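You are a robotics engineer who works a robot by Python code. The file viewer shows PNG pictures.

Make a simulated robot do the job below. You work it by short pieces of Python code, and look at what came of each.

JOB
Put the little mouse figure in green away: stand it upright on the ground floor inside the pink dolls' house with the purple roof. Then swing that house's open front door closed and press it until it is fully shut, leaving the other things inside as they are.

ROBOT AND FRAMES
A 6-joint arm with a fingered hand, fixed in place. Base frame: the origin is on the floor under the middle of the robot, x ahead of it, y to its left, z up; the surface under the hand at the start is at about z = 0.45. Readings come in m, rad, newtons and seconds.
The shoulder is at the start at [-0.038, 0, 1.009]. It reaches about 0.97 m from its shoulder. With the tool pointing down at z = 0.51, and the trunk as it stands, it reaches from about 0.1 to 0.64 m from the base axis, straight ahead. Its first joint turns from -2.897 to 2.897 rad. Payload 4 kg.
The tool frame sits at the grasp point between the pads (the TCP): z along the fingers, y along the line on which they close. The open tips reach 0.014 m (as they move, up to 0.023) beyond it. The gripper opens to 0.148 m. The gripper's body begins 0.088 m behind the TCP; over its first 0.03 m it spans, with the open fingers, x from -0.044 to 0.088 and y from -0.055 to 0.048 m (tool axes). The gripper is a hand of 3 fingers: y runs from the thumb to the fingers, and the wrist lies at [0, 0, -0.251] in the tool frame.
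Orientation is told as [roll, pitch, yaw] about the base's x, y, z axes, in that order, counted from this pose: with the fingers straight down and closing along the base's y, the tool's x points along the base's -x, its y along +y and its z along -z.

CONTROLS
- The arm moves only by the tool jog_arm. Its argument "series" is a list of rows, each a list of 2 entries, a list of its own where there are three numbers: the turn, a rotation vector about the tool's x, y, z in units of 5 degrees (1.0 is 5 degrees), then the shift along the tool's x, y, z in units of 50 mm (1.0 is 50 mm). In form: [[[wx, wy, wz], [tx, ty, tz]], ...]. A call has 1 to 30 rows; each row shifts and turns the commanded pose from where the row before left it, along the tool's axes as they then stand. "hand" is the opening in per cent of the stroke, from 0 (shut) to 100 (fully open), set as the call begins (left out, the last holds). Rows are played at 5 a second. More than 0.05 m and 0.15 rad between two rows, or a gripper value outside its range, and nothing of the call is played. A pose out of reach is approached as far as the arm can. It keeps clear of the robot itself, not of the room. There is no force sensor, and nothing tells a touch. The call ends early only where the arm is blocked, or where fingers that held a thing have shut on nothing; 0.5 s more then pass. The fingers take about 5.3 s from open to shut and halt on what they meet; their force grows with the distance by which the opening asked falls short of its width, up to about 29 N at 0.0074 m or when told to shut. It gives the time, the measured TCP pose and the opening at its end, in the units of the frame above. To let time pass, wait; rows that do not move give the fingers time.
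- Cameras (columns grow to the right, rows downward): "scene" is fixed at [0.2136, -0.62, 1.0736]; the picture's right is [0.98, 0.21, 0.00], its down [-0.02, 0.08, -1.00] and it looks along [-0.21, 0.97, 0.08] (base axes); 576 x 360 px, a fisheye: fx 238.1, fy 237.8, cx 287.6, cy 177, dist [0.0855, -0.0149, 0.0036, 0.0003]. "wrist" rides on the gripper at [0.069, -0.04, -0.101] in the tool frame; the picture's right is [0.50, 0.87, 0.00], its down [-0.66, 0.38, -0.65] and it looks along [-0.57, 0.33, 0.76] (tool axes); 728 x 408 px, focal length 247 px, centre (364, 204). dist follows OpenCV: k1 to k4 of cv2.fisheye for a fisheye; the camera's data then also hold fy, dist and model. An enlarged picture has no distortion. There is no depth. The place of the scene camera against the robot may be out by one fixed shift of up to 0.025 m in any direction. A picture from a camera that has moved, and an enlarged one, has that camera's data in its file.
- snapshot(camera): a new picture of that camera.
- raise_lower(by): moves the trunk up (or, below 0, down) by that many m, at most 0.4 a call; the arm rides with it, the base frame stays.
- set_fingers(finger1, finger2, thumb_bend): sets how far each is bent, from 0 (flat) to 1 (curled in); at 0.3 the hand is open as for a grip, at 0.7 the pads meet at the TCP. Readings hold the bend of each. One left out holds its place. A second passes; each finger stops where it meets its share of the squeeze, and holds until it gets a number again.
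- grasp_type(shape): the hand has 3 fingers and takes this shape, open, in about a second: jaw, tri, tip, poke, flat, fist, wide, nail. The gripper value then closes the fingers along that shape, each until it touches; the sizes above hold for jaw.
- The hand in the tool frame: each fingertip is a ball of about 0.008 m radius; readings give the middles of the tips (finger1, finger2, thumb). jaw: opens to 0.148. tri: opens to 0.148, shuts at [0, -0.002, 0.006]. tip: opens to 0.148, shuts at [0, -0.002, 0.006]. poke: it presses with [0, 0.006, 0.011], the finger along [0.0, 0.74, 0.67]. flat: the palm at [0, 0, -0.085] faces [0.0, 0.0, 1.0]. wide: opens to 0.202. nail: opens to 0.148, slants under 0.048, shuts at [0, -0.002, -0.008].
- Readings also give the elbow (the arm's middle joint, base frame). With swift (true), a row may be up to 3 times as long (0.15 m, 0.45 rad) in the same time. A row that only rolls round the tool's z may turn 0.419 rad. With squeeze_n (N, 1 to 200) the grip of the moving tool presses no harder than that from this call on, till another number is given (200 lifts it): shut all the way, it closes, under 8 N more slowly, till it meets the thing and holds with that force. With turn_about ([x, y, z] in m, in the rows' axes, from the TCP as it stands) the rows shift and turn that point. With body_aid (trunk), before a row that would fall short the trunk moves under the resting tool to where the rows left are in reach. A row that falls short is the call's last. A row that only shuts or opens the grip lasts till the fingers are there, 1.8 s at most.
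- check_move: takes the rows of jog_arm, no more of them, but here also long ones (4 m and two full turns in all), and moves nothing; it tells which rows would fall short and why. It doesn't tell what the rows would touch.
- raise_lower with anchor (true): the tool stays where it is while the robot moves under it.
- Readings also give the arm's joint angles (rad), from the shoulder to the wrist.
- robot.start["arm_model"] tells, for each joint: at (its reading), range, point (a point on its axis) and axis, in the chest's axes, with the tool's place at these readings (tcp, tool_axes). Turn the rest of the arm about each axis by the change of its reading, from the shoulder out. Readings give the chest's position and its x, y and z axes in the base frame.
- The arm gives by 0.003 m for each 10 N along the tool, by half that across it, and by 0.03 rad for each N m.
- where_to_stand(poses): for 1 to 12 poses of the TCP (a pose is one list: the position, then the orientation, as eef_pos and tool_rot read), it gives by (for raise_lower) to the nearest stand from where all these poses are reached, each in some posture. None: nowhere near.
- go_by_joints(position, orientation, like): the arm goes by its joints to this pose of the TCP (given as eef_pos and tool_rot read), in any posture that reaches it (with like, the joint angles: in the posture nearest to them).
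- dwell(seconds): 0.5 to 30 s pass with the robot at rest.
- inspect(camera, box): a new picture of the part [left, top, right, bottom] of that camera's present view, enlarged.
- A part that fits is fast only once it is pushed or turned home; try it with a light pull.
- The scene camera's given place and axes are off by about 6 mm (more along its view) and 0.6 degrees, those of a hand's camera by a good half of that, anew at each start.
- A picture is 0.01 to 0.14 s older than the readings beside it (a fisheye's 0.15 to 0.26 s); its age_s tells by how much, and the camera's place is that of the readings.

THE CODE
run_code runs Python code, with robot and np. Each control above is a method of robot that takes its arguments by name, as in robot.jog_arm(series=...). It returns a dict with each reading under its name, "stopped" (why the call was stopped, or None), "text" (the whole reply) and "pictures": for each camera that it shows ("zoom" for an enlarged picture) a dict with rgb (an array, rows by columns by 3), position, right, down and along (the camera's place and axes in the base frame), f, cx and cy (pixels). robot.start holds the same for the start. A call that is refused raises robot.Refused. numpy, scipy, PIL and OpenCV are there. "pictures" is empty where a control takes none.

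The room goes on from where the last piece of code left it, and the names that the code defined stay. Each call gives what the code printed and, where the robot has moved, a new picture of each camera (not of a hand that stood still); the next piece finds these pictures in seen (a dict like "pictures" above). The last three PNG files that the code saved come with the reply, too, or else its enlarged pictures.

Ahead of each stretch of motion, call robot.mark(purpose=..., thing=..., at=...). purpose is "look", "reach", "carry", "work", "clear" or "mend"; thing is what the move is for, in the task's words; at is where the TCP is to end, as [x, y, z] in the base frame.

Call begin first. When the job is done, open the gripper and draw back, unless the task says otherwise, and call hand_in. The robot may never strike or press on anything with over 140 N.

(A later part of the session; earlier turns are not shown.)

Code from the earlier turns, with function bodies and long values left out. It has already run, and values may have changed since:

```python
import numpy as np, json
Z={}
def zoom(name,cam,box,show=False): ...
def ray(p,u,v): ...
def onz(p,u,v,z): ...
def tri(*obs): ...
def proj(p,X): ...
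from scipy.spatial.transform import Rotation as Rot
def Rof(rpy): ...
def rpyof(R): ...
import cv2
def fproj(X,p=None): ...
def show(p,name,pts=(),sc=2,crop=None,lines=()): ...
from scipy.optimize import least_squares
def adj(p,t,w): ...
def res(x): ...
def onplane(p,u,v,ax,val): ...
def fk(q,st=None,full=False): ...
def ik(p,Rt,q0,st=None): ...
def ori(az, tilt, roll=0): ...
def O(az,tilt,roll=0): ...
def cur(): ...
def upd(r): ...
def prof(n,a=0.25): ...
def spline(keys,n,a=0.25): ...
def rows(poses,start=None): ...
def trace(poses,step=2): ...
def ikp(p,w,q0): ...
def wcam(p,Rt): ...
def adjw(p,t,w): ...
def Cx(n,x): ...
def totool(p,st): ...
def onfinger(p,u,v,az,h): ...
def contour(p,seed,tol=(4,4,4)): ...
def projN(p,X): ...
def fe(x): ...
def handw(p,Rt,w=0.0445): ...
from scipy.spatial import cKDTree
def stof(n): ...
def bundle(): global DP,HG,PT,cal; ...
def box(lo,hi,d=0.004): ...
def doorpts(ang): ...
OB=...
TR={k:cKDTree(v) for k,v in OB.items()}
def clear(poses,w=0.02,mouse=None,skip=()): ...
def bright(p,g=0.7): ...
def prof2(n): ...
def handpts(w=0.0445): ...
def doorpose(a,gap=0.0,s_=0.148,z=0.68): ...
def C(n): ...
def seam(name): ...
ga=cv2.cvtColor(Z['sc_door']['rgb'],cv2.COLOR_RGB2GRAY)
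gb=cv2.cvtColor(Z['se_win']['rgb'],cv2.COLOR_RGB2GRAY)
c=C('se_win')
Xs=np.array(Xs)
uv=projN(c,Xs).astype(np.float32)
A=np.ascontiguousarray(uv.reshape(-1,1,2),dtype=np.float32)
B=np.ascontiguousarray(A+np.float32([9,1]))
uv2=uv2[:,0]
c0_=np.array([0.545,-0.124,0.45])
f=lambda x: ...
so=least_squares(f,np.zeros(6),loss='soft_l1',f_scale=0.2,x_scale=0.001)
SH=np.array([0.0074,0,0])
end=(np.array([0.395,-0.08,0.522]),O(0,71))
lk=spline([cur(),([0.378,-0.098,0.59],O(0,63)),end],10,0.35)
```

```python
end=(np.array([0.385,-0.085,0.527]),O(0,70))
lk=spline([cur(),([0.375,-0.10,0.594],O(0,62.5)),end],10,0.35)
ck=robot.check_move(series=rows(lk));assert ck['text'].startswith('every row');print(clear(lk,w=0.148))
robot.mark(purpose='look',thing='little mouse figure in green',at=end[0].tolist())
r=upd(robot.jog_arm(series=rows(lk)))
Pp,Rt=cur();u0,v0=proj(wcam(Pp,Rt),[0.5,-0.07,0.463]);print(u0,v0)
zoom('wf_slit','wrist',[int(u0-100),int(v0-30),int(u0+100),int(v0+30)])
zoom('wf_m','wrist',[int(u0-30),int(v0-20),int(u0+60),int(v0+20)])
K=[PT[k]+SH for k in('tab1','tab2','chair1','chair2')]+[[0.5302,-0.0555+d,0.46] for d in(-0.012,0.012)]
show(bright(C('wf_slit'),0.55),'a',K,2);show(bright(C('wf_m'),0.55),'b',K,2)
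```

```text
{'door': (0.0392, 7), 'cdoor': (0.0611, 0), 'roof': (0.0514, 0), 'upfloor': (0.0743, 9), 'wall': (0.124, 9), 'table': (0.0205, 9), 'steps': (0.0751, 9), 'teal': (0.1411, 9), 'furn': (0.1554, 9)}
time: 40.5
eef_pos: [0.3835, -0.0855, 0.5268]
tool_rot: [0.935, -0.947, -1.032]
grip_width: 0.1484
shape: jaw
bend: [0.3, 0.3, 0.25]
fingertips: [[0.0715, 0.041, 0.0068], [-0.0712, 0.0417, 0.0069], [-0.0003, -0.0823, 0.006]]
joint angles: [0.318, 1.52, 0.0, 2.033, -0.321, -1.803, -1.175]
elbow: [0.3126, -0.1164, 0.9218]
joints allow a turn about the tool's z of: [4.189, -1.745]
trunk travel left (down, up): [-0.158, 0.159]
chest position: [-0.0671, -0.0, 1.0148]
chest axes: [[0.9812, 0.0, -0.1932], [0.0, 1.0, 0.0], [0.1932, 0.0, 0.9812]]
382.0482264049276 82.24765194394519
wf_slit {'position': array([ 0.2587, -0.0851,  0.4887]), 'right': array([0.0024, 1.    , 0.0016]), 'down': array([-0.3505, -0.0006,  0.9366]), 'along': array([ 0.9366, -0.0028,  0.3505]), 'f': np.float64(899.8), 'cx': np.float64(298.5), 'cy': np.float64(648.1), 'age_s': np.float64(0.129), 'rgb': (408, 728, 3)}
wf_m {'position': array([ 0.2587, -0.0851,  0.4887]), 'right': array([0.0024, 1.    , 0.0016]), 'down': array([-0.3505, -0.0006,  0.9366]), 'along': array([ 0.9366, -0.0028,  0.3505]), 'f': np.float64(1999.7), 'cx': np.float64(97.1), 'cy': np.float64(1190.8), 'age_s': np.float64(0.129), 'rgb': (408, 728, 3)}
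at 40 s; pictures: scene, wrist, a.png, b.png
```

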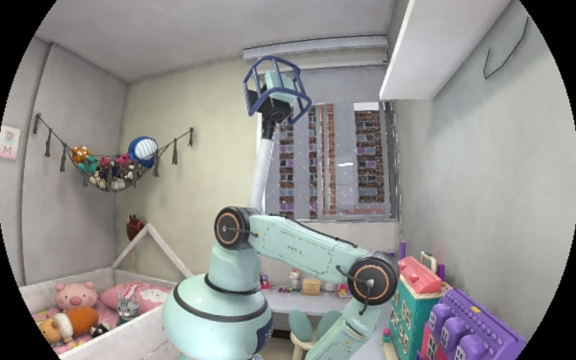

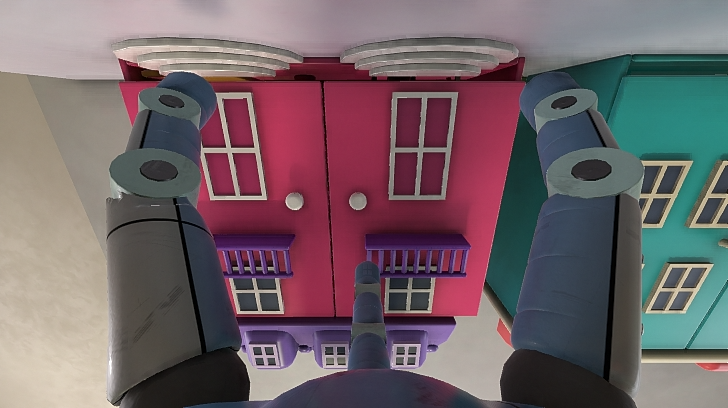

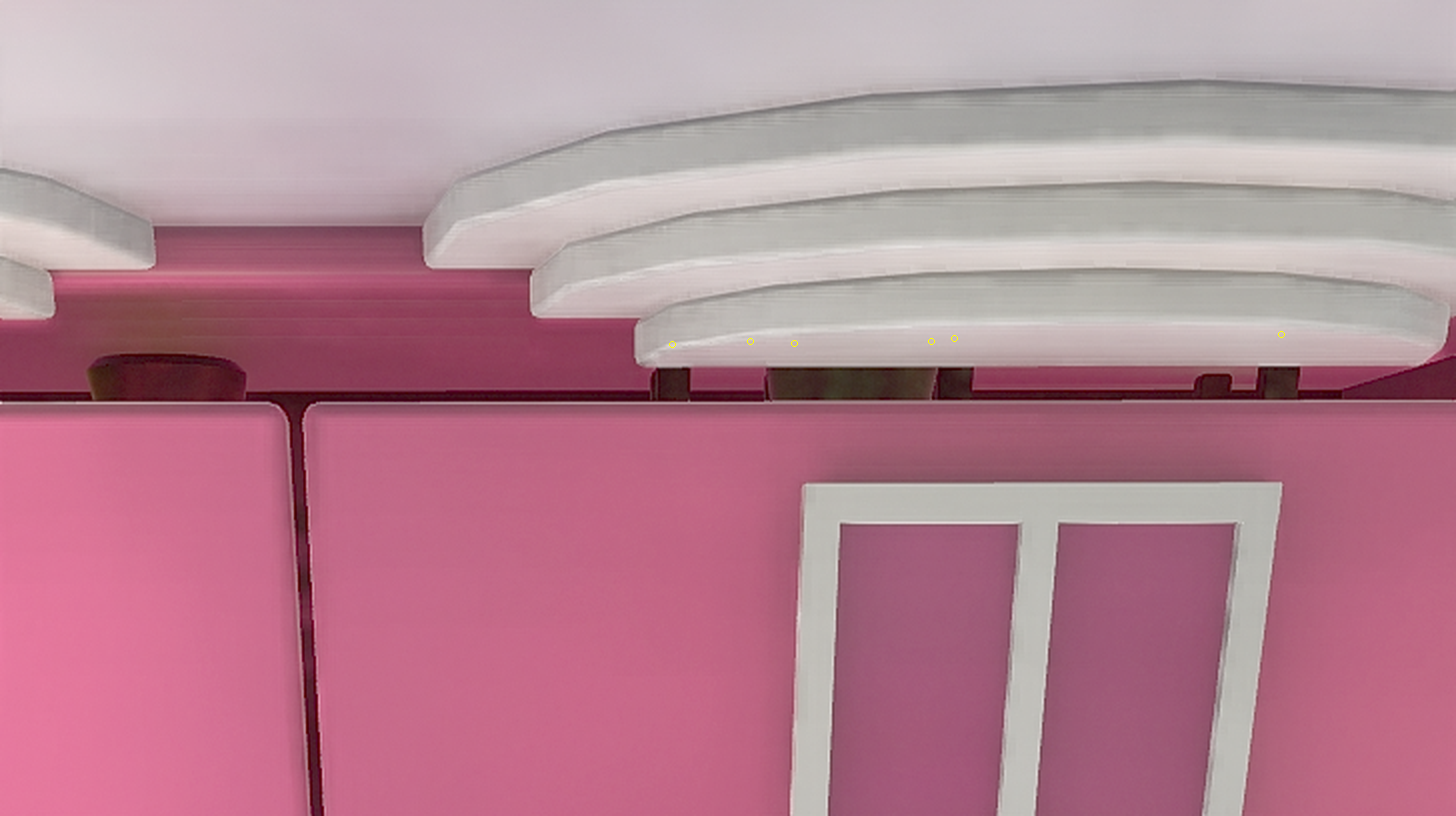

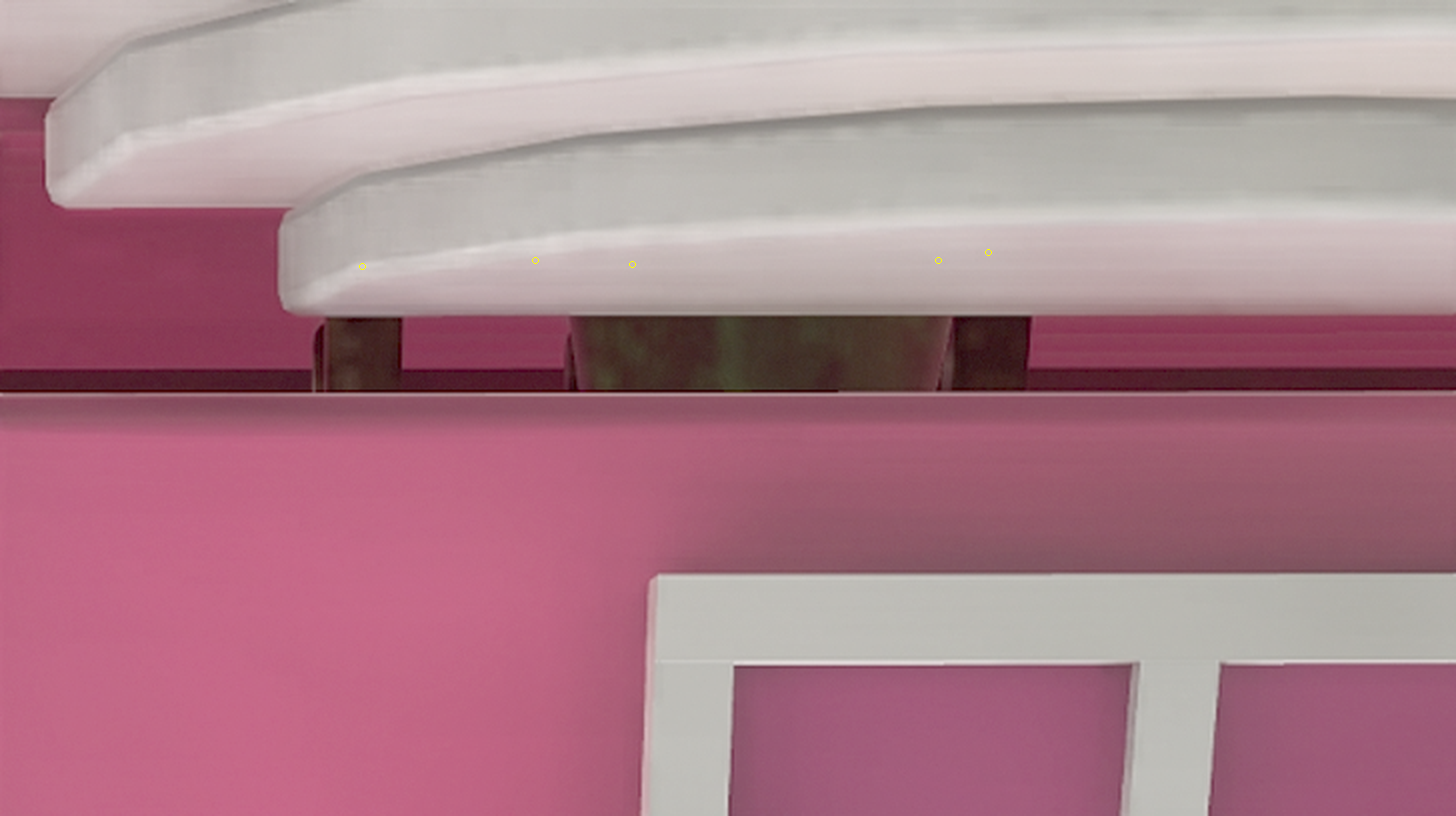

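Request:
hand_in()

```text
Handed in.
```

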